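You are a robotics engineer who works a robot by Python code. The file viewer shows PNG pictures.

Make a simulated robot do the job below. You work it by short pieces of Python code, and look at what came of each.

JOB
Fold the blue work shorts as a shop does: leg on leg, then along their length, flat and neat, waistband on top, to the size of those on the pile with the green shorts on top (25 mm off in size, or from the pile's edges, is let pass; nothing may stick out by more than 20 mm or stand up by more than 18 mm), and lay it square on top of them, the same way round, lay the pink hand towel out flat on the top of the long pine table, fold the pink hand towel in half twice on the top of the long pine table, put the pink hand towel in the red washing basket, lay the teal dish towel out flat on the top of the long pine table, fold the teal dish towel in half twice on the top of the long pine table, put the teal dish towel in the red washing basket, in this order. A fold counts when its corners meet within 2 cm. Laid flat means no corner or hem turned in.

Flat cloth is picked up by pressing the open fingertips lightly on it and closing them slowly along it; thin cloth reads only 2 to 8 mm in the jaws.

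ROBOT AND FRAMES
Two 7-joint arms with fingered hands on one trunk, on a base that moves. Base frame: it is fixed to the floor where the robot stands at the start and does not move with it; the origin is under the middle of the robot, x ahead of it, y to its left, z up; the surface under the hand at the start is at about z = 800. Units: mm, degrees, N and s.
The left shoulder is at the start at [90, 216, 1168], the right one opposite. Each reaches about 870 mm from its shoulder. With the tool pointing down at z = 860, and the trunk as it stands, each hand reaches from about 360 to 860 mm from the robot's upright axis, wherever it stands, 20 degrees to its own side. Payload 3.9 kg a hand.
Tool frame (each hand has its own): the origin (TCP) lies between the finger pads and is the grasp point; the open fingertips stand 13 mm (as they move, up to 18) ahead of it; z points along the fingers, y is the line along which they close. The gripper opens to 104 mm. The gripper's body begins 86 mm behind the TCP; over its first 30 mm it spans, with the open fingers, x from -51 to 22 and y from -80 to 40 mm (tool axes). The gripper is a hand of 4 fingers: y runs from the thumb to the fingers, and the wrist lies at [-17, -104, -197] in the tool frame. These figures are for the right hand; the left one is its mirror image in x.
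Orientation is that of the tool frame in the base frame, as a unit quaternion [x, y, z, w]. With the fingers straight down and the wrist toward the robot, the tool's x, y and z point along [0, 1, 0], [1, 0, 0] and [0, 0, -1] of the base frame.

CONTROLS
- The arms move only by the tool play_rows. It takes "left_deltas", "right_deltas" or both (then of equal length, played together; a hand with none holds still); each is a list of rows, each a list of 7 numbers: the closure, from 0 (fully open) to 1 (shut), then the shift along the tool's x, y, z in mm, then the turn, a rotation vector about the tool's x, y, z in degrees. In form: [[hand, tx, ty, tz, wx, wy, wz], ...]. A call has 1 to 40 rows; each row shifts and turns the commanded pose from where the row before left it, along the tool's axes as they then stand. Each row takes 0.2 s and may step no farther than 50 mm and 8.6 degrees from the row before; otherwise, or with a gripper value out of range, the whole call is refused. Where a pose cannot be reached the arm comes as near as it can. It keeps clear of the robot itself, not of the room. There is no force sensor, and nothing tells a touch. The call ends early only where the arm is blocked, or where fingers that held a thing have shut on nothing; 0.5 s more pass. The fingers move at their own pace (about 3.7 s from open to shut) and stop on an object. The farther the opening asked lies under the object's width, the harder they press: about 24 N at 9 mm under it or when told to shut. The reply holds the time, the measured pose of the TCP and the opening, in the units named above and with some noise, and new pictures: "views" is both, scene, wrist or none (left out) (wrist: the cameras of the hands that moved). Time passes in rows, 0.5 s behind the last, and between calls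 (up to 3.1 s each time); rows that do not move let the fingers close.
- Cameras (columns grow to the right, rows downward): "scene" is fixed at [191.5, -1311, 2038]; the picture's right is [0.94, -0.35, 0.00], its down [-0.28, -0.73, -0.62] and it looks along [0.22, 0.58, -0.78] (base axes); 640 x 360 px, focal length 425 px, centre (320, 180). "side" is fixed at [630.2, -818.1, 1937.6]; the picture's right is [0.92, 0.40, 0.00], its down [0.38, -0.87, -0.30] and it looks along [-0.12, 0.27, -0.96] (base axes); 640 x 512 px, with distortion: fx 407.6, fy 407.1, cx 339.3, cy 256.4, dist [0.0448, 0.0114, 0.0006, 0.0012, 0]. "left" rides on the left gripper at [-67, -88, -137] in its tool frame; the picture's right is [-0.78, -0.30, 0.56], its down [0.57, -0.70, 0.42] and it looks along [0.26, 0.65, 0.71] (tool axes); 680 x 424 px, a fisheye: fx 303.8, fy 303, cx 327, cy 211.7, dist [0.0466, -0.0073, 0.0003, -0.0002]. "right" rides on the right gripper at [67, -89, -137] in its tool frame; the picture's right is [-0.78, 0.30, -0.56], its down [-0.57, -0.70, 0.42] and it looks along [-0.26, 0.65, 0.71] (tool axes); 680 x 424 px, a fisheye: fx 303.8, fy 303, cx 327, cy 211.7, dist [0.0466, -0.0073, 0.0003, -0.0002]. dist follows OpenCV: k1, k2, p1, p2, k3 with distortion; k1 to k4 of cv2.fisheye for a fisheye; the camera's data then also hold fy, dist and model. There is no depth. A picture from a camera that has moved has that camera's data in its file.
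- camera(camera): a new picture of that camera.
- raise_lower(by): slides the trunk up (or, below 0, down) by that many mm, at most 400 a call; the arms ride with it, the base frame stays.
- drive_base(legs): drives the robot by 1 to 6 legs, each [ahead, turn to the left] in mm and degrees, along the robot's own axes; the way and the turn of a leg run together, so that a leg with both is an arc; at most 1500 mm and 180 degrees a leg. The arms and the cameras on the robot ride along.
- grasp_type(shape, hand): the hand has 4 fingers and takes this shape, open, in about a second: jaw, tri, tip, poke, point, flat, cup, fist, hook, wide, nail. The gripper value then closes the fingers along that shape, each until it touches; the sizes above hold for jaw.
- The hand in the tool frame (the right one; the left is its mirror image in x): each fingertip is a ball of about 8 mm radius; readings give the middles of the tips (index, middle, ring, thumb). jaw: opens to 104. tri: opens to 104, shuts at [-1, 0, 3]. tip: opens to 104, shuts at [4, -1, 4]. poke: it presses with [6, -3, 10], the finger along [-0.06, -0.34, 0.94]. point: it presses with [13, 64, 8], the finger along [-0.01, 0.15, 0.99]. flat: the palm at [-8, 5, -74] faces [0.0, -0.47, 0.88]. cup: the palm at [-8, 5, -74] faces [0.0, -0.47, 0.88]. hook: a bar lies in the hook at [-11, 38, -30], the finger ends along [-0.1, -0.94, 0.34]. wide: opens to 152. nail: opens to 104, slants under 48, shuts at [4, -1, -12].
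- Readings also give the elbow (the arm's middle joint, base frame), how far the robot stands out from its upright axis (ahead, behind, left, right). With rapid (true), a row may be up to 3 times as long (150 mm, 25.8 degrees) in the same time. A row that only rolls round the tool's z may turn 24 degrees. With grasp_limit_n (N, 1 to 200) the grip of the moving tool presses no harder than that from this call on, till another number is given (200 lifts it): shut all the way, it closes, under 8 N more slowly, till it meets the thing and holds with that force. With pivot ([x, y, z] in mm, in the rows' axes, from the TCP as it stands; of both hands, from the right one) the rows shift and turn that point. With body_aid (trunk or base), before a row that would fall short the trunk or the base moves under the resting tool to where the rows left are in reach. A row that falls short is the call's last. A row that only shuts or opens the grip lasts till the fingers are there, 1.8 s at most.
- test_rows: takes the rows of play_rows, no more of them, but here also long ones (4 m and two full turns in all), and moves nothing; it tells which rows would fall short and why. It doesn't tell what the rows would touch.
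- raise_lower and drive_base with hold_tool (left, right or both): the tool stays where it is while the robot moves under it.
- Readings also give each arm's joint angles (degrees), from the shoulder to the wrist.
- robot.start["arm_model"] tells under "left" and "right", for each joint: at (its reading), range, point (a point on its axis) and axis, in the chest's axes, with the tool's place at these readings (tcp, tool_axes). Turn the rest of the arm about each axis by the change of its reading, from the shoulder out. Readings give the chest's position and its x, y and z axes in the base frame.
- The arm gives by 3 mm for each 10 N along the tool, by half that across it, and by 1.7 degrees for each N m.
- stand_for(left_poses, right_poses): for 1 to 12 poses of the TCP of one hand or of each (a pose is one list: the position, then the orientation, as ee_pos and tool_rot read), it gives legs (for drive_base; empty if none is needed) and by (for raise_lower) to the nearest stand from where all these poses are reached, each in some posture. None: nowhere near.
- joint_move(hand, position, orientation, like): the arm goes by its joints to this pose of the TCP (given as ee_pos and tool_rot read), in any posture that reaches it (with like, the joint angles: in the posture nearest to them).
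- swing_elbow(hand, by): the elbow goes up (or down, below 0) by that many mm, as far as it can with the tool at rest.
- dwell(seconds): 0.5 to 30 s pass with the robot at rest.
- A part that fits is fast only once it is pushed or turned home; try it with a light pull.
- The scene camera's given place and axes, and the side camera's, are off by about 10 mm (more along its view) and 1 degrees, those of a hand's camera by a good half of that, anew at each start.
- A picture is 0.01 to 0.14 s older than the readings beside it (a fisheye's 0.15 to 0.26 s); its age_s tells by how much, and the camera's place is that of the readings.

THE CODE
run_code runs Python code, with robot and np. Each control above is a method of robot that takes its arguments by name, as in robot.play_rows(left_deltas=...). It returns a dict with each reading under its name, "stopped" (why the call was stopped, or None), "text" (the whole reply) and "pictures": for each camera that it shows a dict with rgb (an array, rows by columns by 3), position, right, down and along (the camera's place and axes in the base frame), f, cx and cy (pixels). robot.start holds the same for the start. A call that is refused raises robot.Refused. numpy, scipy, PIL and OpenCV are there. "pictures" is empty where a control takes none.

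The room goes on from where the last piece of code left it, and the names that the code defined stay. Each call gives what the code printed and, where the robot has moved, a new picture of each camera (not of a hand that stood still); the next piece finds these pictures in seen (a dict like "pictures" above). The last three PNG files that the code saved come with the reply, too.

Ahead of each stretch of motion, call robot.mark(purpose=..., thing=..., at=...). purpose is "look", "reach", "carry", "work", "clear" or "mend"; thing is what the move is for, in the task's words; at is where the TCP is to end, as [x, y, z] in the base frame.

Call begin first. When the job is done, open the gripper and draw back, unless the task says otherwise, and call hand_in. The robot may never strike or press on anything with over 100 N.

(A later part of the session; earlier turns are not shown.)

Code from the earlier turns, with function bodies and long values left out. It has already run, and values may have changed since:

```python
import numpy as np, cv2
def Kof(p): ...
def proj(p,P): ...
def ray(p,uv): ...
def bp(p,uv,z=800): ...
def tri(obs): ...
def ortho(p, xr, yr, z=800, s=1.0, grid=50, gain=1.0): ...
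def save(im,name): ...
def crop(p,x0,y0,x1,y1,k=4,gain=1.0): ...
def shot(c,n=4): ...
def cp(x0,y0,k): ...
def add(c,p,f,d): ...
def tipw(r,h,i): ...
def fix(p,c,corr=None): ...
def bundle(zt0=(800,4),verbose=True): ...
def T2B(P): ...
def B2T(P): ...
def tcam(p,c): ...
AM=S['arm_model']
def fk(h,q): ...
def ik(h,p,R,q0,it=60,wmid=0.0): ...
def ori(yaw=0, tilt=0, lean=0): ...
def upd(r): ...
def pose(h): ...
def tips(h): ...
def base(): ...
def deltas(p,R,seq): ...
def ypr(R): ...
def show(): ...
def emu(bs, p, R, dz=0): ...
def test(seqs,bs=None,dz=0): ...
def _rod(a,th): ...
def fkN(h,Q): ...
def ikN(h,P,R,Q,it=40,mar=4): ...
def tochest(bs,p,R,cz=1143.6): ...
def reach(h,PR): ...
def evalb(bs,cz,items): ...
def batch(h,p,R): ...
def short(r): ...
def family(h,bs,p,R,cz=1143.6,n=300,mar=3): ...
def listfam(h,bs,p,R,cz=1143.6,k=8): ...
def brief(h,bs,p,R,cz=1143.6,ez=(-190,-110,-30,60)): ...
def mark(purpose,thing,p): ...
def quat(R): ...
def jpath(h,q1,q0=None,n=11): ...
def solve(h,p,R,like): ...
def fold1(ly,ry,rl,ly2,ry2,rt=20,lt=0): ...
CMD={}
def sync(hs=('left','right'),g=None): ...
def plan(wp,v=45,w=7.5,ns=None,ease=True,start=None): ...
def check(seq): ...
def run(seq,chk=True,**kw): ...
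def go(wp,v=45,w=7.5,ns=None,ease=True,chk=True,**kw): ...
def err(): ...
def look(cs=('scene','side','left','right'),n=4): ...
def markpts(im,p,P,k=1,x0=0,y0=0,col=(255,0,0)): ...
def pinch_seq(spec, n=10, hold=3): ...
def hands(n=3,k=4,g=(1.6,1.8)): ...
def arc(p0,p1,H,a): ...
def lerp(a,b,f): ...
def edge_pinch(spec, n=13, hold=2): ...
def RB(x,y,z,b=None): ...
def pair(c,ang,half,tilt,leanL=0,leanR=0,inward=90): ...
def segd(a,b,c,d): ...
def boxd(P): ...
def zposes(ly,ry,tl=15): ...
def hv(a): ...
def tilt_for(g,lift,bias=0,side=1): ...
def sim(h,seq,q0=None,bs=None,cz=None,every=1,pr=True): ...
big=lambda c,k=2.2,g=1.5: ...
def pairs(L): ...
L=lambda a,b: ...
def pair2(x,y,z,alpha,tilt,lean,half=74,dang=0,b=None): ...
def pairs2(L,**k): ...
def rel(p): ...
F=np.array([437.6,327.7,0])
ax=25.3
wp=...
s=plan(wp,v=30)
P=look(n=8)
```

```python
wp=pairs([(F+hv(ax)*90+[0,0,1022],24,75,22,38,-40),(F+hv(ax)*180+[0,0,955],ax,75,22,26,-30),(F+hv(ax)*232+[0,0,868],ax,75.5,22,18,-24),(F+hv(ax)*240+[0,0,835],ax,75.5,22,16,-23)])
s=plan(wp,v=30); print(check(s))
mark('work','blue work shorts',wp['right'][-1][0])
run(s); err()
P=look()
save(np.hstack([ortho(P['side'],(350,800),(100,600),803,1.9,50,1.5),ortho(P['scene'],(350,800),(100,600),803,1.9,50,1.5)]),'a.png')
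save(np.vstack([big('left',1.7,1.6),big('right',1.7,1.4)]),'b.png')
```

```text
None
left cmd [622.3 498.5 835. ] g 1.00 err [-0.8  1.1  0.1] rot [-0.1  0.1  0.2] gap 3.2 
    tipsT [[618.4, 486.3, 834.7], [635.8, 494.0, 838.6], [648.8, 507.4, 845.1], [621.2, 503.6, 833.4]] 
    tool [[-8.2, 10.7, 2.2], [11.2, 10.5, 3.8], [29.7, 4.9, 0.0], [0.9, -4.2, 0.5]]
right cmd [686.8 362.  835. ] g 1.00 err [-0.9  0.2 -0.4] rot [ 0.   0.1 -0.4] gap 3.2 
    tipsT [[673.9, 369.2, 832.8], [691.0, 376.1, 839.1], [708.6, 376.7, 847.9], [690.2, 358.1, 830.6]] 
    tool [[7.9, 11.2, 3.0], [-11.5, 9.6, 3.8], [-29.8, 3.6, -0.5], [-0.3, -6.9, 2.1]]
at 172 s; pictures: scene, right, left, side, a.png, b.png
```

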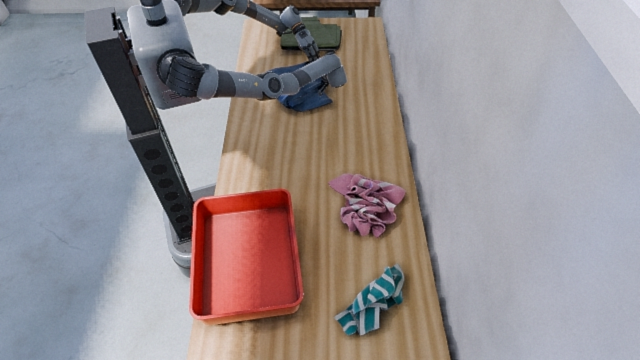

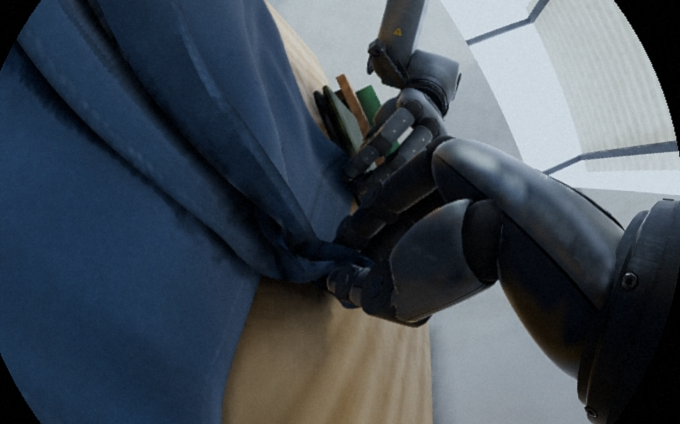

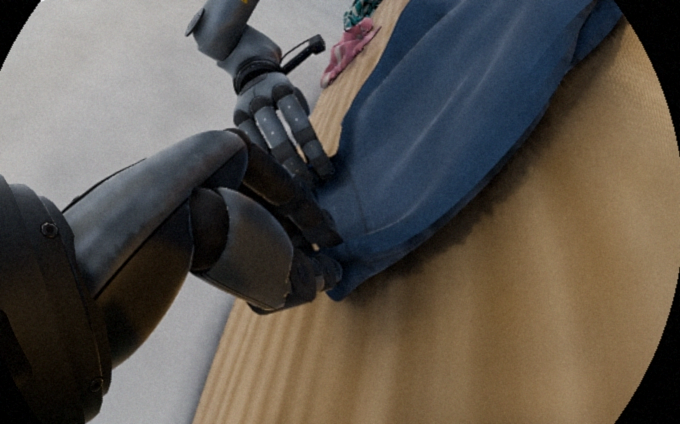

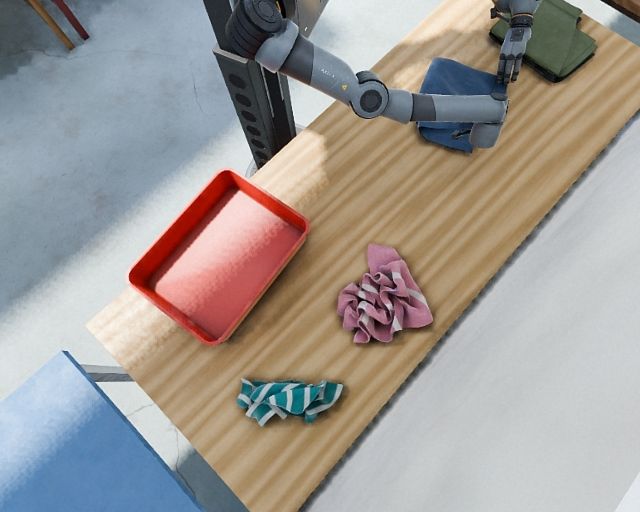

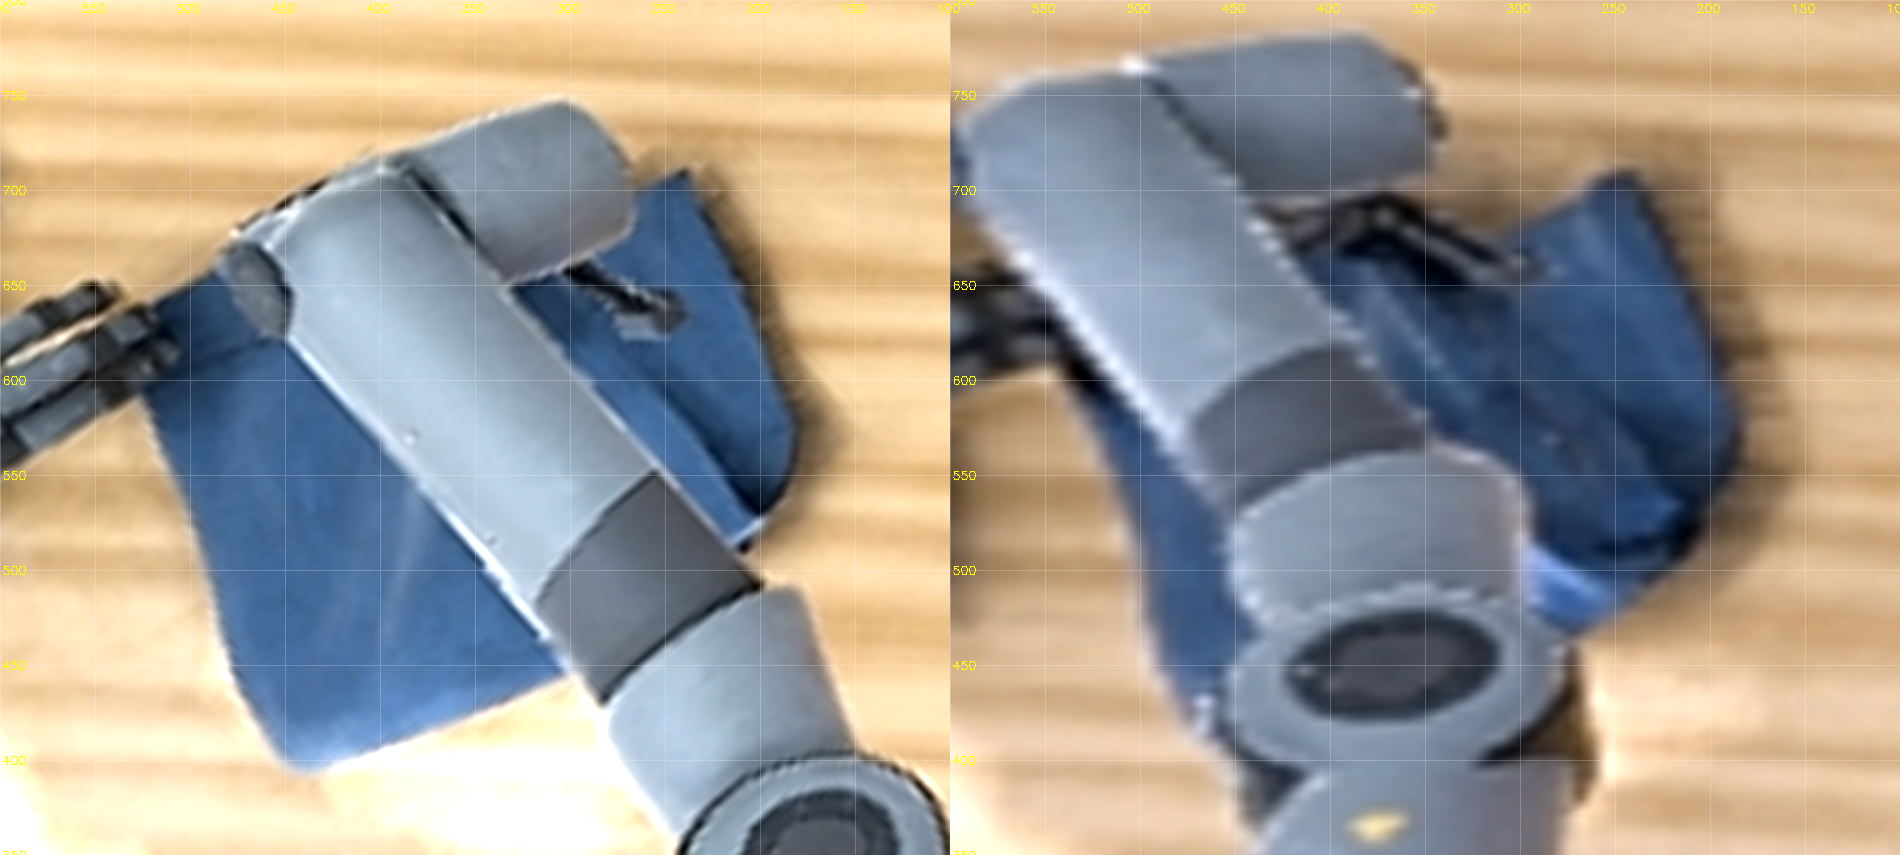

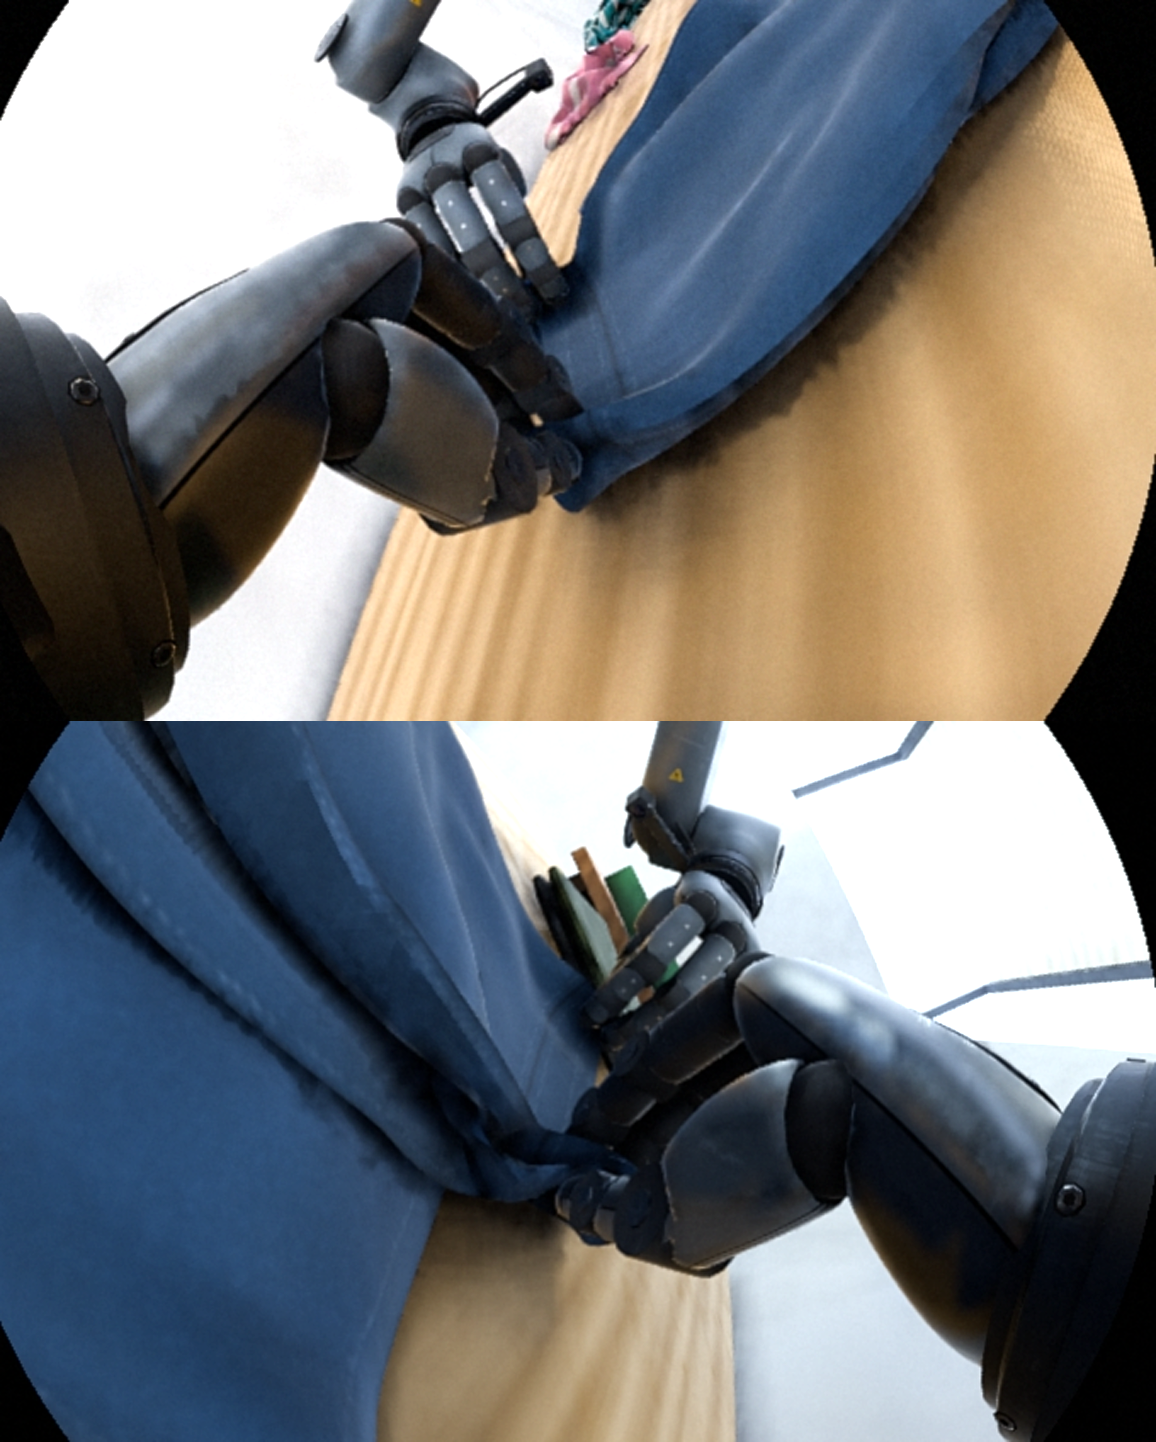

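```python
wp=pairs([(F+hv(ax)*259+[0,0,823],ax,76,22,18,-29)])
s=plan(wp,v=12); print(check(s))
mark('work','blue work shorts',wp['right'][-1][0])
run(s); err()
P=look()
save(np.hstack([ortho(P['side'],(350,800),(100,600),810,1.9,50,1.5),ortho(P['scene'],(350,800),(100,600),810,1.9,50,1.5)]),'a.png')
save(np.vstack([big('left',1.7,1.6),big('right',1.7,1.8)]),'b.png')
```

```text
{'right hand would fall short': 'row 2 (row 2: the arm is stretched; short by 13.0 mm and 3.0 degrees; the last pose is in reach with the trunk moved by -50.0 mm; with body_aid the robot looks for a place from which the rows are in reach)'}
NOT RUN {'right hand would fall short': 'row 2 (row 2: the arm is stretched; short by 13.0 mm and 3.0 degrees; the last pose is in reach with the trunk moved by -50.0 mm; with body_aid the robot looks for a place from which the rows are in reach)'}
left cmd [622.3 498.5 835. ] g 1.00 err [-0.8  1.1  0.1] rot [-0.1  0.1  0.2] gap 3.2 
    tipsT [[618.4, 486.3, 834.7], [635.8, 494.0, 838.6], [648.8, 507.4, 845.1], [621.2, 503.6, 833.4]] 
    tool [[-8.2, 10.7, 2.2], [11.2, 10.5, 3.8], [29.7, 4.9, 0.0], [0.9, -4.2, 0.5]]
right cmd [686.8 362.  835. ] g 1.00 err [-0.9  0.2 -0.4] rot [ 0.   0.1 -0.4] gap 3.2 
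    tipsT [[673.9, 369.2, 832.8], [691.0, 376.1, 839.1], [708.6, 376.7, 847.9], [690.2, 358.1, 830.6]] 
    tool [[7.9, 11.2, 3.0], [-11.5, 9.6, 3.8], [-29.8, 3.6, -0.5], [-0.3, -6.9, 2.1]]
at 172 s; pictures: scene, side, a.png, b.png
```

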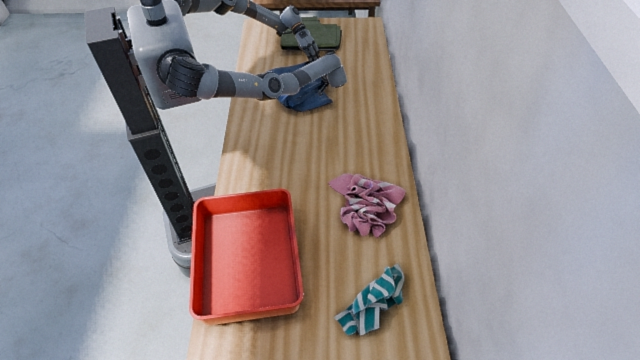

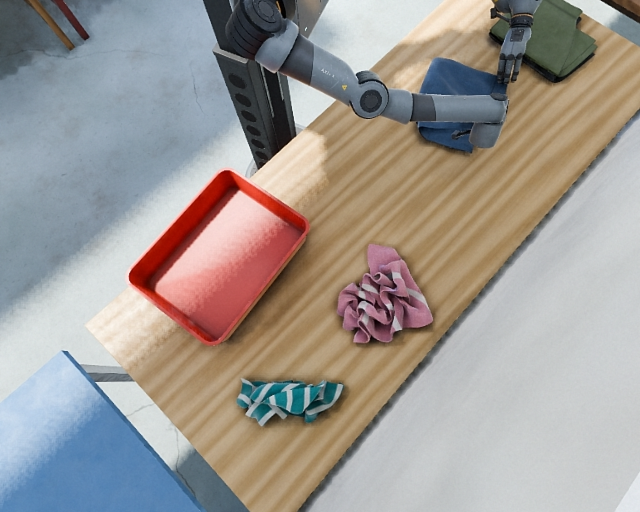

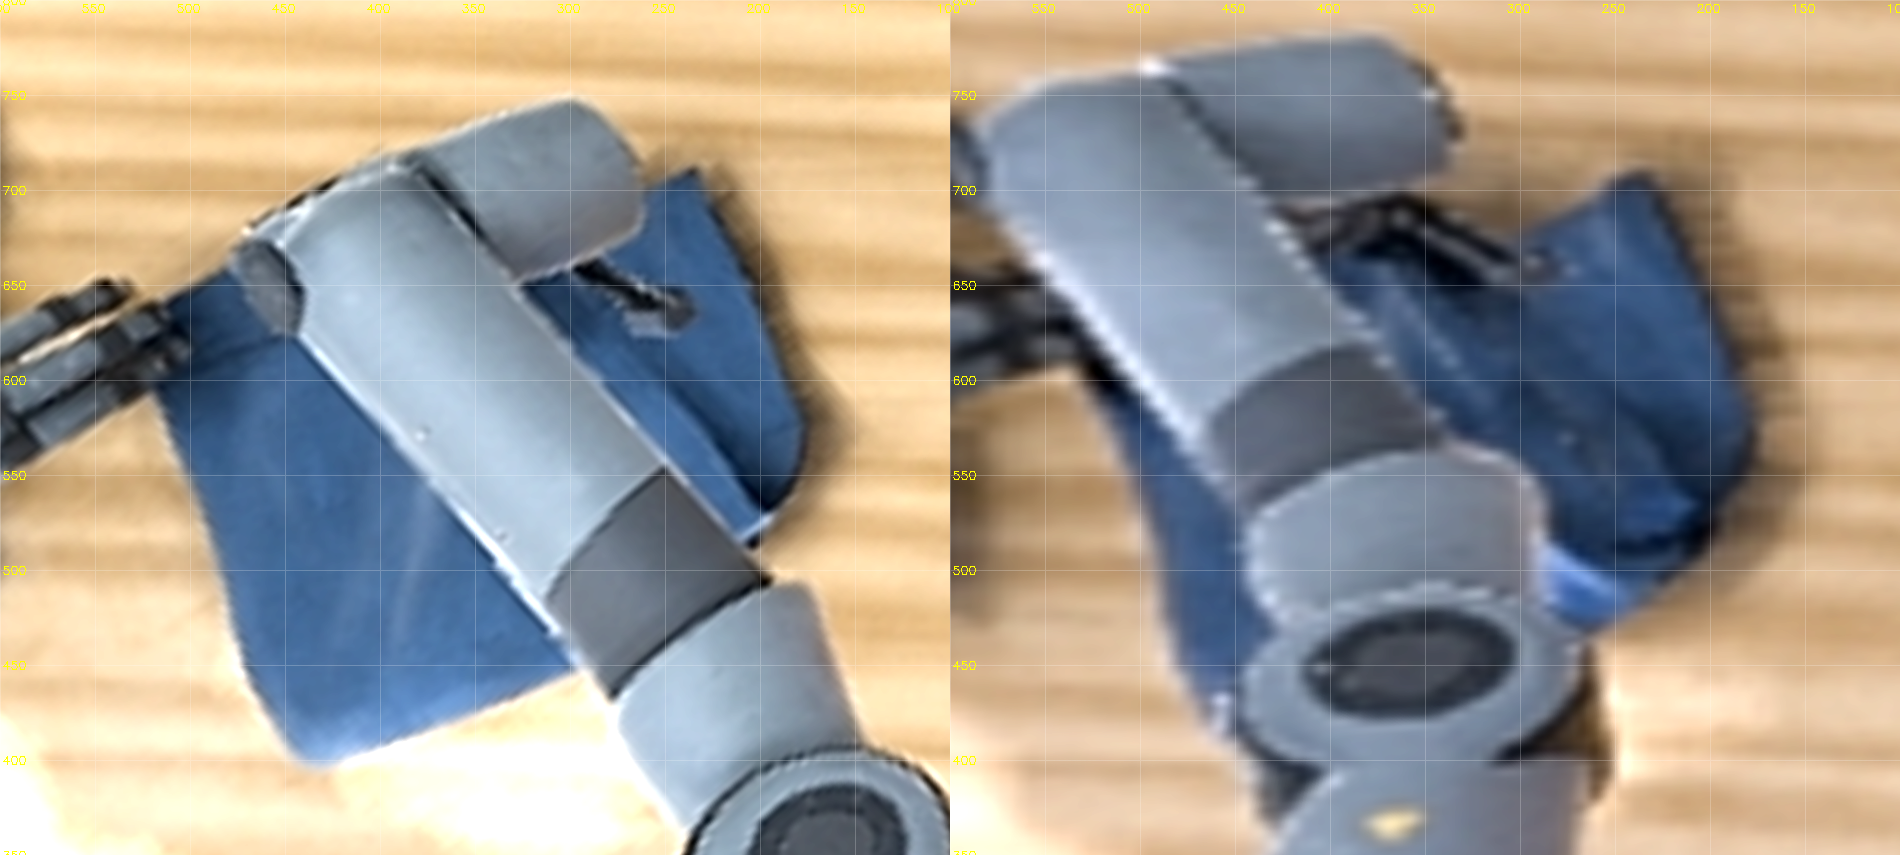

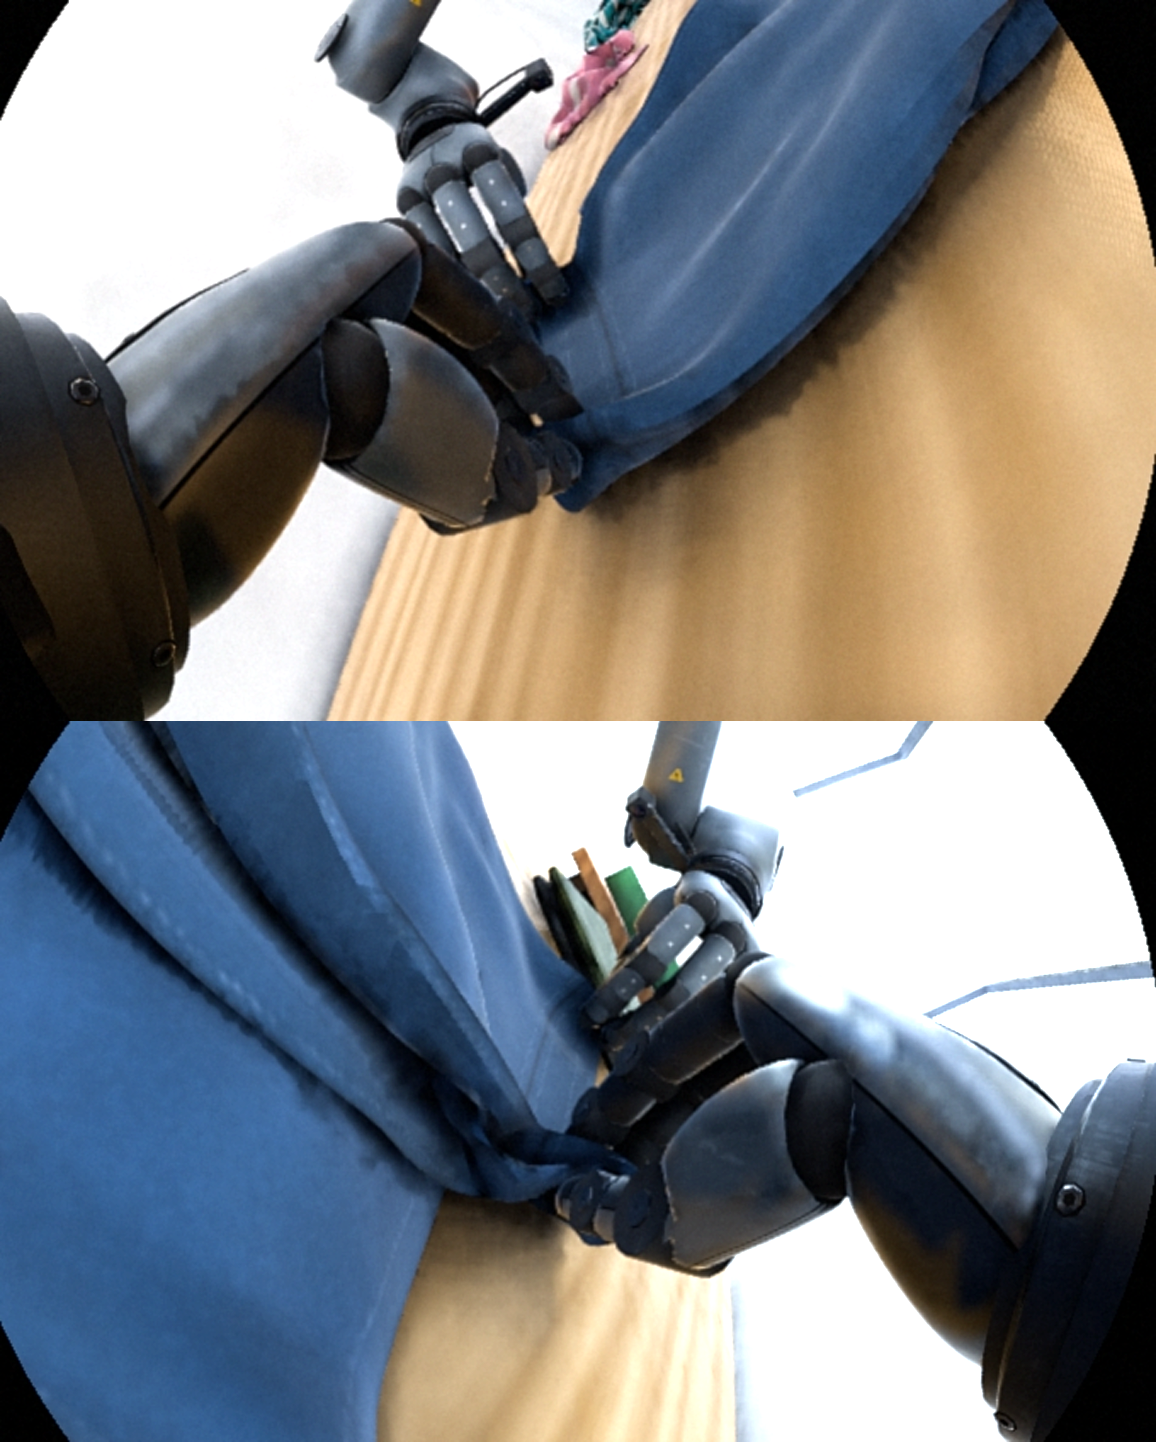

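```python
mark('work','blue work shorts',pairs([(F+hv(ax)*259+[0,0,823],ax,76,22,14,-14)])['right'][0][0])
r=upd(robot.drive_base(legs=[[50,10]],hold_tool='both')); print(r['stopped']); err(); show()
```

```text
None
left cmd [622.3 498.5 835. ] g 1.00 err [-1.7 -0.7 -0.4] rot [-0.2 -0.1 -0.1] gap 3.2 
    tipsT [[617.6, 484.5, 834.3], [634.7, 492.3, 838.9], [647.9, 505.7, 844.5], [620.3, 501.8, 832.9]] 
    tool [[-8.2, 10.7, 2.2], [11.1, 10.7, 3.0], [29.7, 4.9, 0.0], [0.9, -4.2, 0.5]]
right cmd [686.8 362.  835. ] g 1.00 err [-2.3 -0.8  0.4] rot [ 0.1  0.3 -0.2] gap 3.2 
    tipsT [[672.6, 368.2, 833.6], [689.7, 375.1, 839.9], [707.3, 375.7, 848.6], [688.8, 357.0, 831.4]] 
    tool [[7.9, 11.2, 3.0], [-11.5, 9.6, 3.8], [-29.8, 3.6, -0.5], [-0.3, -6.9, 2.1]]
t 174.0 stopped None base [137.8  51.6  29.5] chest z 1233.1
left [620.6 497.8 834.6] ypr [-64.6  22.3  15.9] gap 3.2 q [62.0, 43.0, -105.0, 44.0, 6.0, 62.0, 38.0] elb [ 247.  523. 1146.]
   tips [[-8.2, 10.7, 2.2], [11.1, 10.7, 3.0], [29.7, 4.9, 0.0], [0.9, -4.2, 0.5]]
right [684.6 361.2 835.4] ypr [115.7  21.7 -22.8] gap 3.2 q [32.0, 24.0, -33.0, 79.0, 84.0, -50.0, -82.0] elb [ 511.  -89. 1020.]
   tips [[7.9, 11.2, 3.0], [-11.5, 9.6, 3.8], [-29.8, 3.6, -0.5], [-0.3, -6.9, 2.1]]
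at 174 s; pictures: scene, side
```

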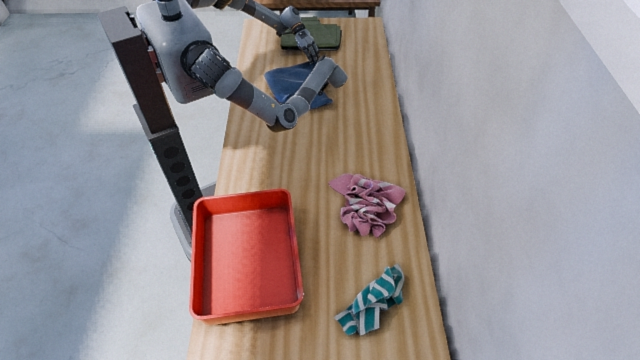

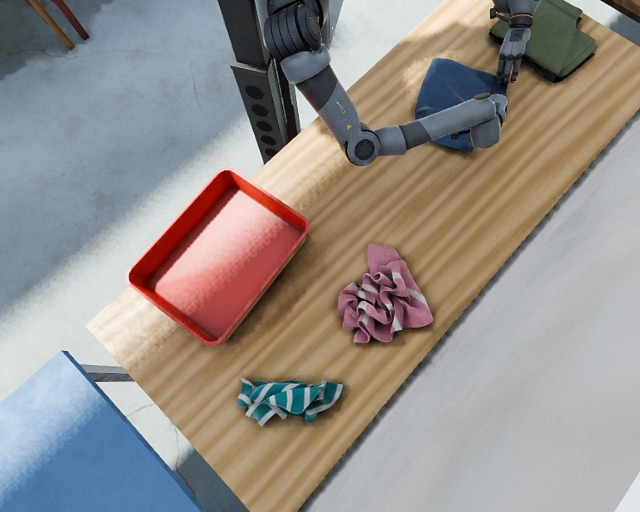

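```python
sync()
wp=pairs([(F+hv(ax)*259+[0,0,823],ax,76,22,16,-16)])
s=plan(wp,v=12); print(check(s))
run(s); err()
P=look()
save(np.hstack([ortho(P['side'],(350,800),(100,600),810,1.9,50,1.5),ortho(P['scene'],(350,800),(100,600),810,1.9,50,1.5)]),'a.png')
save(np.vstack([big('left',1.7,1.6),big('right',1.7,1.8)]),'b.png')
```

```text
None
left cmd [639.3 507.1 823. ] g 1.00 err [ 0.3 -0.3 -0.5] rot [0.1 0.1 0.2] gap 3.2 
    tipsT [[636.6, 493.5, 822.1], [653.8, 501.8, 825.3], [666.9, 514.6, 832.5], [639.3, 510.7, 820.8]] 
    tool [[-8.2, 10.7, 2.2], [11.1, 9.7, 4.2], [29.7, 4.9, 0.0], [0.9, -4.2, 0.5]]
right cmd [704.2 369.7 823. ] g 1.00 err [ 0.6 -1.   0.7] rot [ 0.2 -0.1 -0.2] gap 3.2 
    tipsT [[692.7, 375.6, 822.8], [710.4, 382.7, 826.9], [728.9, 383.6, 833.7], [708.7, 364.2, 819.5]] 
    tool [[7.9, 11.2, 3.0], [-11.5, 9.6, 3.8], [-29.8, 3.6, -0.5], [-0.3, -6.9, 2.1]]
at 176 s; pictures: scene, right, left, side, a.png, b.png
```

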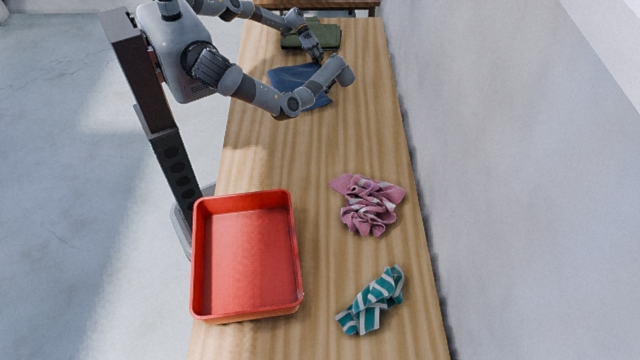

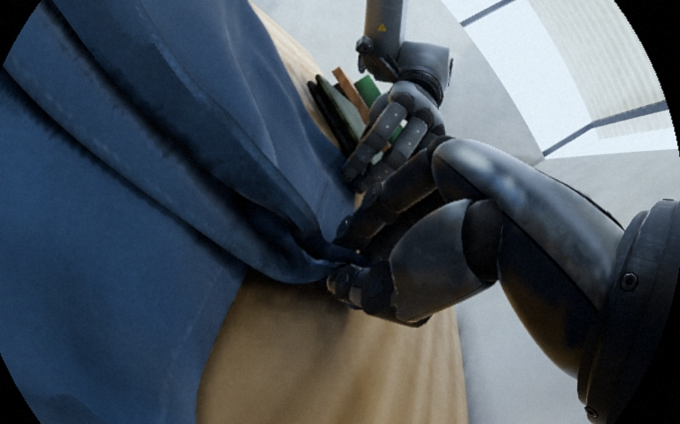

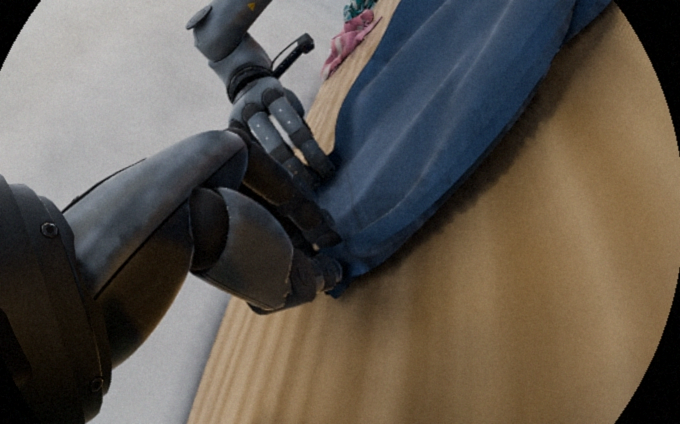

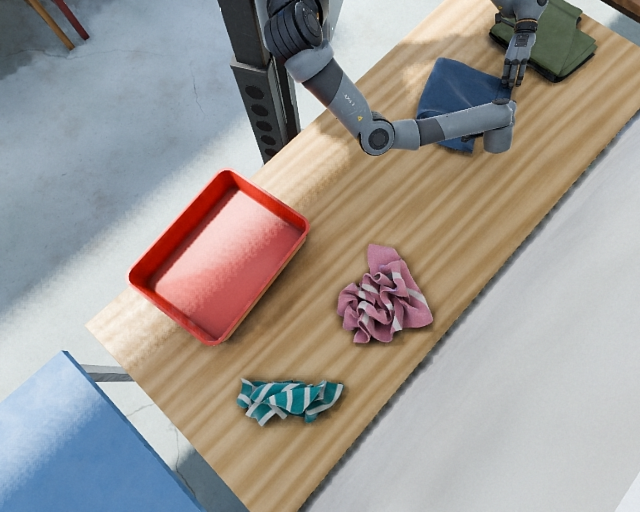

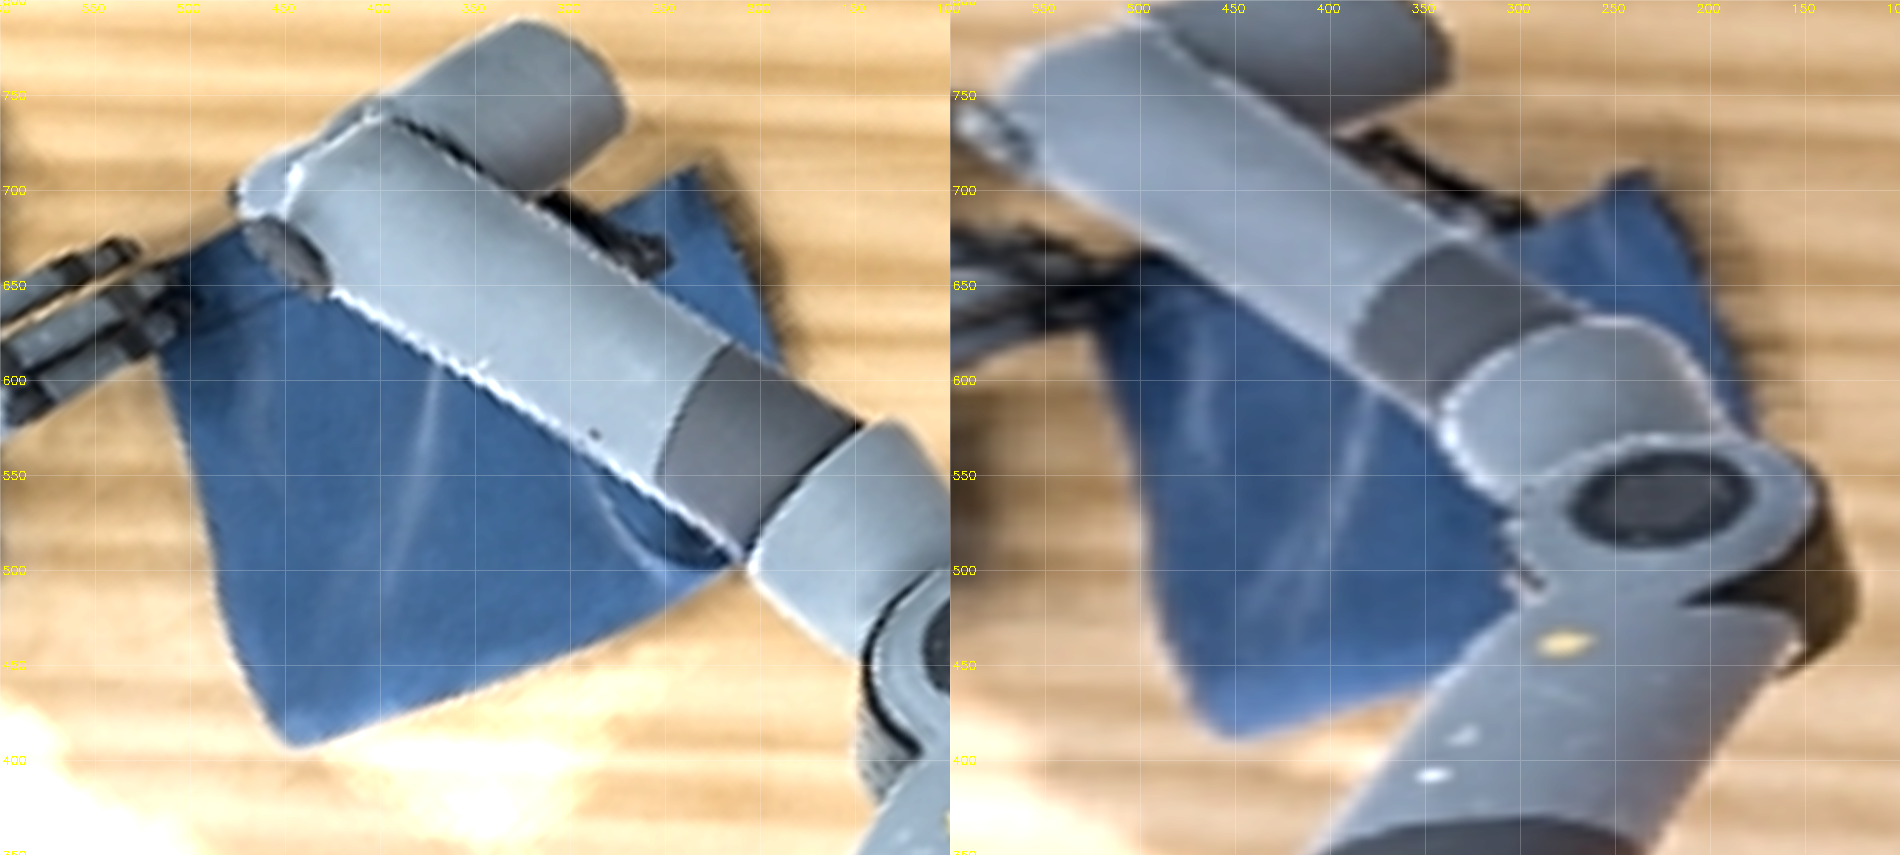

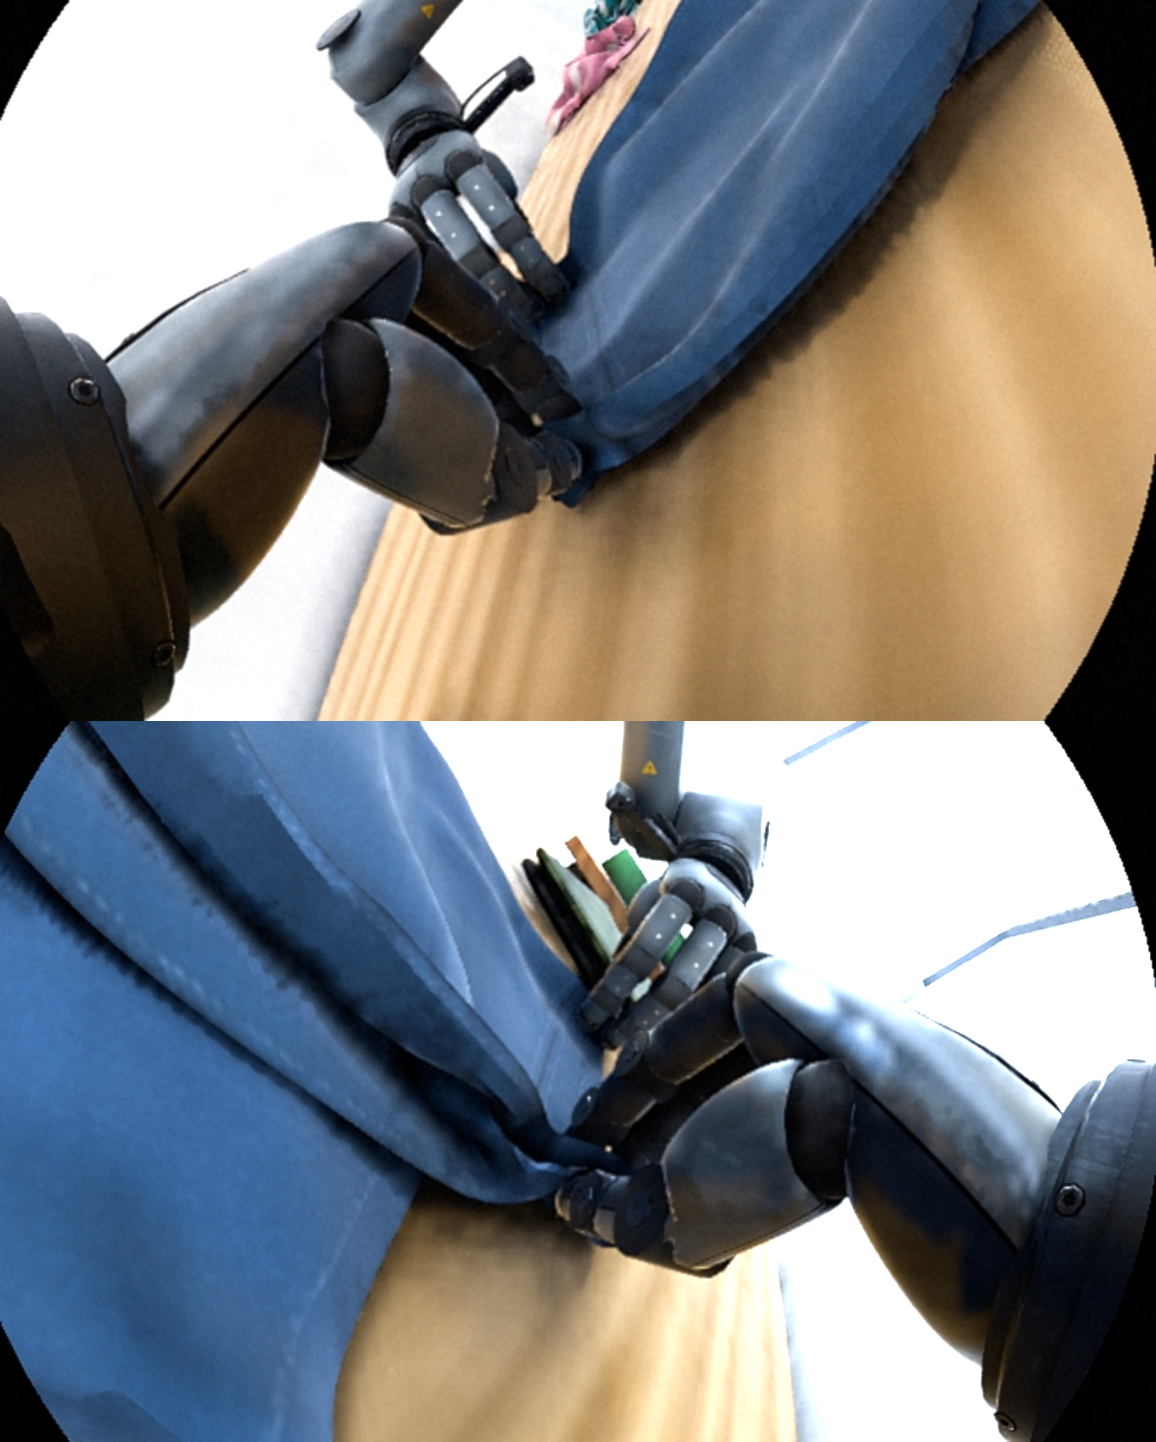

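```python
print(AM['left']['range'],AM['right']['range'])
b0=base()
for h,p in (('left',(432,405,815)),('right',(510,240,818))):
    brief(h,b0,np.array(p,float),ori(25,0,0),1233)
for bs in [(165,330,62),(150,330,70),(170,400,55)]:
  for h,u in (('left',505),('right',715)):
    for v,z,t in ((885,1120,25),(645,838,0)):
        brief(h,np.array(bs,float),np.array([u,v,z],float),ori(90,t,0),1233,ez=(-150,-60,30))
```

```text
[[-66.0, 170.0], [-23.0, 147.0], [-147.0, 147.0], [2.0, 144.0], [-164.0, 164.0], [-115.0, 115.0], [-172.0, 172.0]] [[-66.0, 170.0], [-23.0, 147.0], [-147.0, 147.0], [2.0, 144.0], [-164.0, 164.0], [-115.0, 115.0], [-172.0, 172.0]]
left [137.8  51.6  29.5] [432. 405. 815.] [25. -0.  0.]
   1 -180:[2, 54, -29, 123, -159, 63, -135] -112:[21, 67, -50, 124, -156, 60, -116] -28:[55, 72, -86, 124, -156, 55, -94] 61:[92, 59, -125, 124, -158, 51, -64]
   -1 -188:[1, 54, -49, 127, 0, -64, 64] -115:[22, 68, -72, 129, 1, -60, 85] -32:[56, 73, -109, 129, -1, -56, 108]
right [137.8  51.6  29.5] [510. 240. 818.] [25. -0.  0.]
   1 -188:[35, 40, -83, 120, 1, -87, 98] -110:[57, 43, -102, 123, 11, -83, 116] -26:[79, 38, -120, 124, 20, -76, 134]
   -1 -110:[55, 42, -81, 116, -158, 83, -83] -33:[75, 39, -99, 114, -148, 76, -67] 68:[102, 23, -122, 111, -134, 61, -44]
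left [165. 330.  62.] [ 505.  885. 1120.] [90. 25.  0.]
   1 -153:[54, -5, -23, 89, 145, 103, -132] 29:[89, 24, -65, 79, -153, 103, -92]
   -1 -149:[56, -4, -40, 78, -26, -103, 69] -63:[73, 16, -64, 86, 10, -109, 92] 21:[89, 25, -82, 91, 33, -104, 108]
left [165. 330.  62.] [505. 645. 838.] [90. -0.  0.]
   1 -149:[58, 1, -71, 78, -161, 103, -73] -61:[80, 1, -90, 73, -132, 91, -58] 34:[105, -7, -114, 70, -99, 71, -49]
   -1 -155:[59, 2, -89, 87, 27, -104, 127] -59:[81, 3, -103, 91, 51, -92, 143] 30:[103, -3, -116, 92, 71, -74, 152]
right [165. 330.  62.] [ 715.  885. 1120.] [90. 25.  0.]
   1 -151:[42, 33, -6, 89, 49, -64, -7] -61:[50, 59, -35, 91, 67, -42, 8] 24:[69, 72, -67, 93, 78, -25, 17]
   -1 -148:[44, 29, 9, 71, -126, 65, 148] -61:[51, 57, -30, 69, -92, 43, 157] 29:[103, -14, 123, 87, 151, 77, 84]
right [165. 330.  62.] [715. 645. 838.] [90. -0.  0.]
   1 -151:[3, 60, -19, 107, 59, -48, -4] -62:[84, -15, 118, 92, -37, -80, -103] 28:[64, 87, -108, 108, 44, -8, 44]
   -1 -151:[5, 59, -13, 87, -103, 48, 149] -59:[22, 79, -48, 88, -80, 29, 150] 29:[67, 86, -114, 96, -18, 5, 106]
left [150. 330.  70.] [ 505.  885. 1120.] [90. 25.  0.]
   1 -132:[59, -20, -18, 76, 138, 95, -133] -89:[69, -6, -33, 72, 161, 101, -120] 26:[93, 9, -63, 65, -156, 97, -96]
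   -1 -128:[61, -20, -35, 61, -34, -94, 68] -60:[77, 1, -63, 71, 7, -102, 89] 22:[94, 10, -83, 76, 34, -98, 105]
left [150. 330.  70.] [505. 645. 838.] [90. -0.  0.]
   1 -136:[62, -11, -72, 65, -161, 97, -78] -59:[83, -12, -90, 60, -131, 87, -65] 28:[111, -20, -118, 56, -89, 66, -58]
   -1 -150:[61, -11, -90, 74, 26, -99, 121] -61:[84, -10, -103, 78, 53, -88, 136] 29:[109, -16, -117, 80, 78, -69, 145]
right [150. 330.  70.] [ 715.  885. 1120.] [90. 25.  0.]
   1 -152:[33, 43, 2, 94, 54, -64, -7] -60:[78, -8, 74, 85, -9, -88, -61] 27:[56, 85, -56, 97, 82, -25, 13]
   -1 -152:[35, 39, 15, 75, -120, 65, 149] -51:[40, 69, -24, 73, -85, 41, 156] 30:[61, 84, -66, 77, -53, 24, 146]
right [150. 330.  70.] [715. 645. 838.] [90. -0.  0.]
   1 -148:[-12, 60, -3, 109, 62, -48, -8] -60:[-8, 80, -20, 109, 68, -31, 3] 29:[35, 98, -78, 111, 59, -9, 28]
   -1 -152:[-10, 58, 2, 88, -100, 49, 145] -59:[-4, 81, -23, 88, -76, 29, 144] 30:[43, 97, -92, 99, -13, 7, 99]
left [170. 400.  55.] [ 505.  885. 1120.] [90. 25.  0.]
   1 
   -1 
left [170. 400.  55.] [505. 645. 838.] [90. -0.  0.]
   1 -150:[59, 2, -75, 84, -156, 110, -61] -60:[80, 1, -92, 80, -129, 97, -46] 25:[102, -5, -110, 77, -102, 80, -38]
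   -1 -154:[59, 3, -92, 95, 32, -111, 140] -62:[81, 3, -103, 98, 55, -98, 154] 34:[104, -3, -114, 99, 75, -79, 163]
right [170. 400.  55.] [ 715.  885. 1120.] [90. 25.  0.]
   1 -148:[56, -14, 36, 93, 12, -90, -42] -55:[49, 62, -38, 101, 69, -41, 10] 28:[69, 74, -67, 102, 76, -25, 19]
   -1 -145:[41, 36, -3, 79, -115, 62, 154] -52:[51, 60, -36, 79, -88, 41, 159] 32:[72, 73, -74, 81, -59, 24, 151]
right [170. 400.  55.] [715. 645. 838.] [90. -0.  0.]
   1 -152:[0, 60, -19, 112, 60, -49, -8] -60:[15, 80, -45, 114, 65, -31, 5] 27:[62, 88, -105, 113, 48, -9, 35]
   -1 -141:[4, 62, -17, 92, -99, 47, 146] -52:[22, 80, -50, 93, -78, 28, 145] 28:[65, 87, -111, 100, -26, 7, 109]
at 176 s; pictures: none, as the robot has not moved
```

```python
def relstroke(h,yaw,zf,lean):
    p=CMD[h][0]; d=hv(yaw); f=p+d*9
    a=f-d*29; a[2]=zf+4.5
    b=a-d*32
    c=b-d*10+[0,0,45]
    return [(a,ori(yaw,3,lean),0.6),(b,ori(yaw,2,lean),0.6),(c,ori(yaw,2,lean),0.55)]
wl=relstroke('left',ax-90,815.5,8); wr=relstroke('right',ax+90,818.5,-6)
wl+=[((520,500,935),ori(-25,0,0),0.4),((420,410,905),ori(16,0,0),0.3)]
wr+=[((620,255,935),ori(75,0,0),0.4),((500,225,905),ori(34,0,0),0.3)]
s=plan({'left':wl,'right':wr},v=40,ns=[7,3,2,0,0])
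for h in s: sim(h,s[h],every=3)
print(check(s))
```

```text
0 [639. 507. 823.] e 0.0 [61, 31, -109, 23, 10, 70, 40] el [ 280.  481. 1115.] wr [547. 649. 968.] box 563.0
3 [637. 511. 821.] e 0.0 [65, 35, -111, 32, 4, 63, 46] el [ 278.  497. 1140.] wr [557. 637. 987.] box 557.0
6 [633. 521. 820.] e 0.0 [69, 36, -115, 35, -1, 59, 54] el [ 284.  500. 1159.] wr [ 569.  627. 1006.] box 556.0
9 [621. 545. 820.] e 0.0 [70, 36, -118, 32, -2, 60, 55] el [ 284.  501. 1161.] wr [ 564.  642. 1013.] box 563.0
12 [613. 563. 864.] e 0.0 [75, 44, -118, 40, -4, 61, 58] el [ 270.  523. 1198.] wr [ 556.  659. 1057.] box 569.0
15 [572. 538. 914.] e 0.0 [85, 64, -120, 77, -11, 37, 82] el [ 199.  561. 1278.] wr [ 496.  617. 1109.] box 498.0
18 [512. 494. 935.] e 0.0 [101, 77, -135, 104, -20, 15, 109] el [ 144.  561. 1337.] wr [ 422.  549. 1131.] box 399.0
21 [459. 448. 926.] e 23.7 [109, 82, -143, 114, -63, 4, 168] el [ 115.  557. 1355.] wr [ 356.  495. 1118.] box 318.0
24 [420. 410. 905.] e 2.6 [98, 82, -143, 140, 1, -42, 111] el [ 112.  566. 1327.] wr [ 316.  399. 1100.] box 216.0
0 [704. 370. 823.] e 0.0 [40, 20, -32, 64, 89, -55, -84] el [ 527.  -50. 1041.] wr [756. 208. 968.] box 495.0
3 [706. 366. 823.] e 0.0 [43, 21, -36, 65, 83, -56, -73] el [ 535.  -44. 1052.] wr [755. 225. 989.] box 498.0
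6 [711. 356. 823.] e 0.0 [47, 21, -40, 63, 78, -60, -63] el [ 544.  -34. 1066.] wr [ 757.  241. 1009.] box 505.0
9 [722. 332. 823.] e 0.0 [47, 23, -41, 64, 77, -62, -61] el [ 550.  -44. 1070.] wr [ 767.  229. 1016.] box 508.0
12 [731. 314. 867.] e 0.0 [47, 29, -39, 73, 78, -67, -57] el [ 560.  -67. 1078.] wr [ 775.  212. 1061.] box 506.0
15 [685. 283. 916.] e 0.0 [36, 38, -38, 102, 62, -65, -18] el [ 546. -139. 1061.] wr [ 700.  174. 1110.] box 422.0
18 [611. 252. 935.] e 0.0 [24, 40, -39, 123, 38, -72, 18] el [ 511. -179. 1034.] wr [ 594.  147. 1131.] box 315.0
21 [547. 233. 926.] e 0.0 [16, 35, -49, 133, 10, -85, 45] el [ 466. -182.  999.] wr [ 492.  143. 1123.] box 223.0
24 [500. 225. 905.] e 0.0 [11, 29, -59, 132, -9, -94, 61] el [ 429. -171.  976.] wr [ 423.  153. 1101.] box 168.0
None
at 176 s; pictures: scene, side
```

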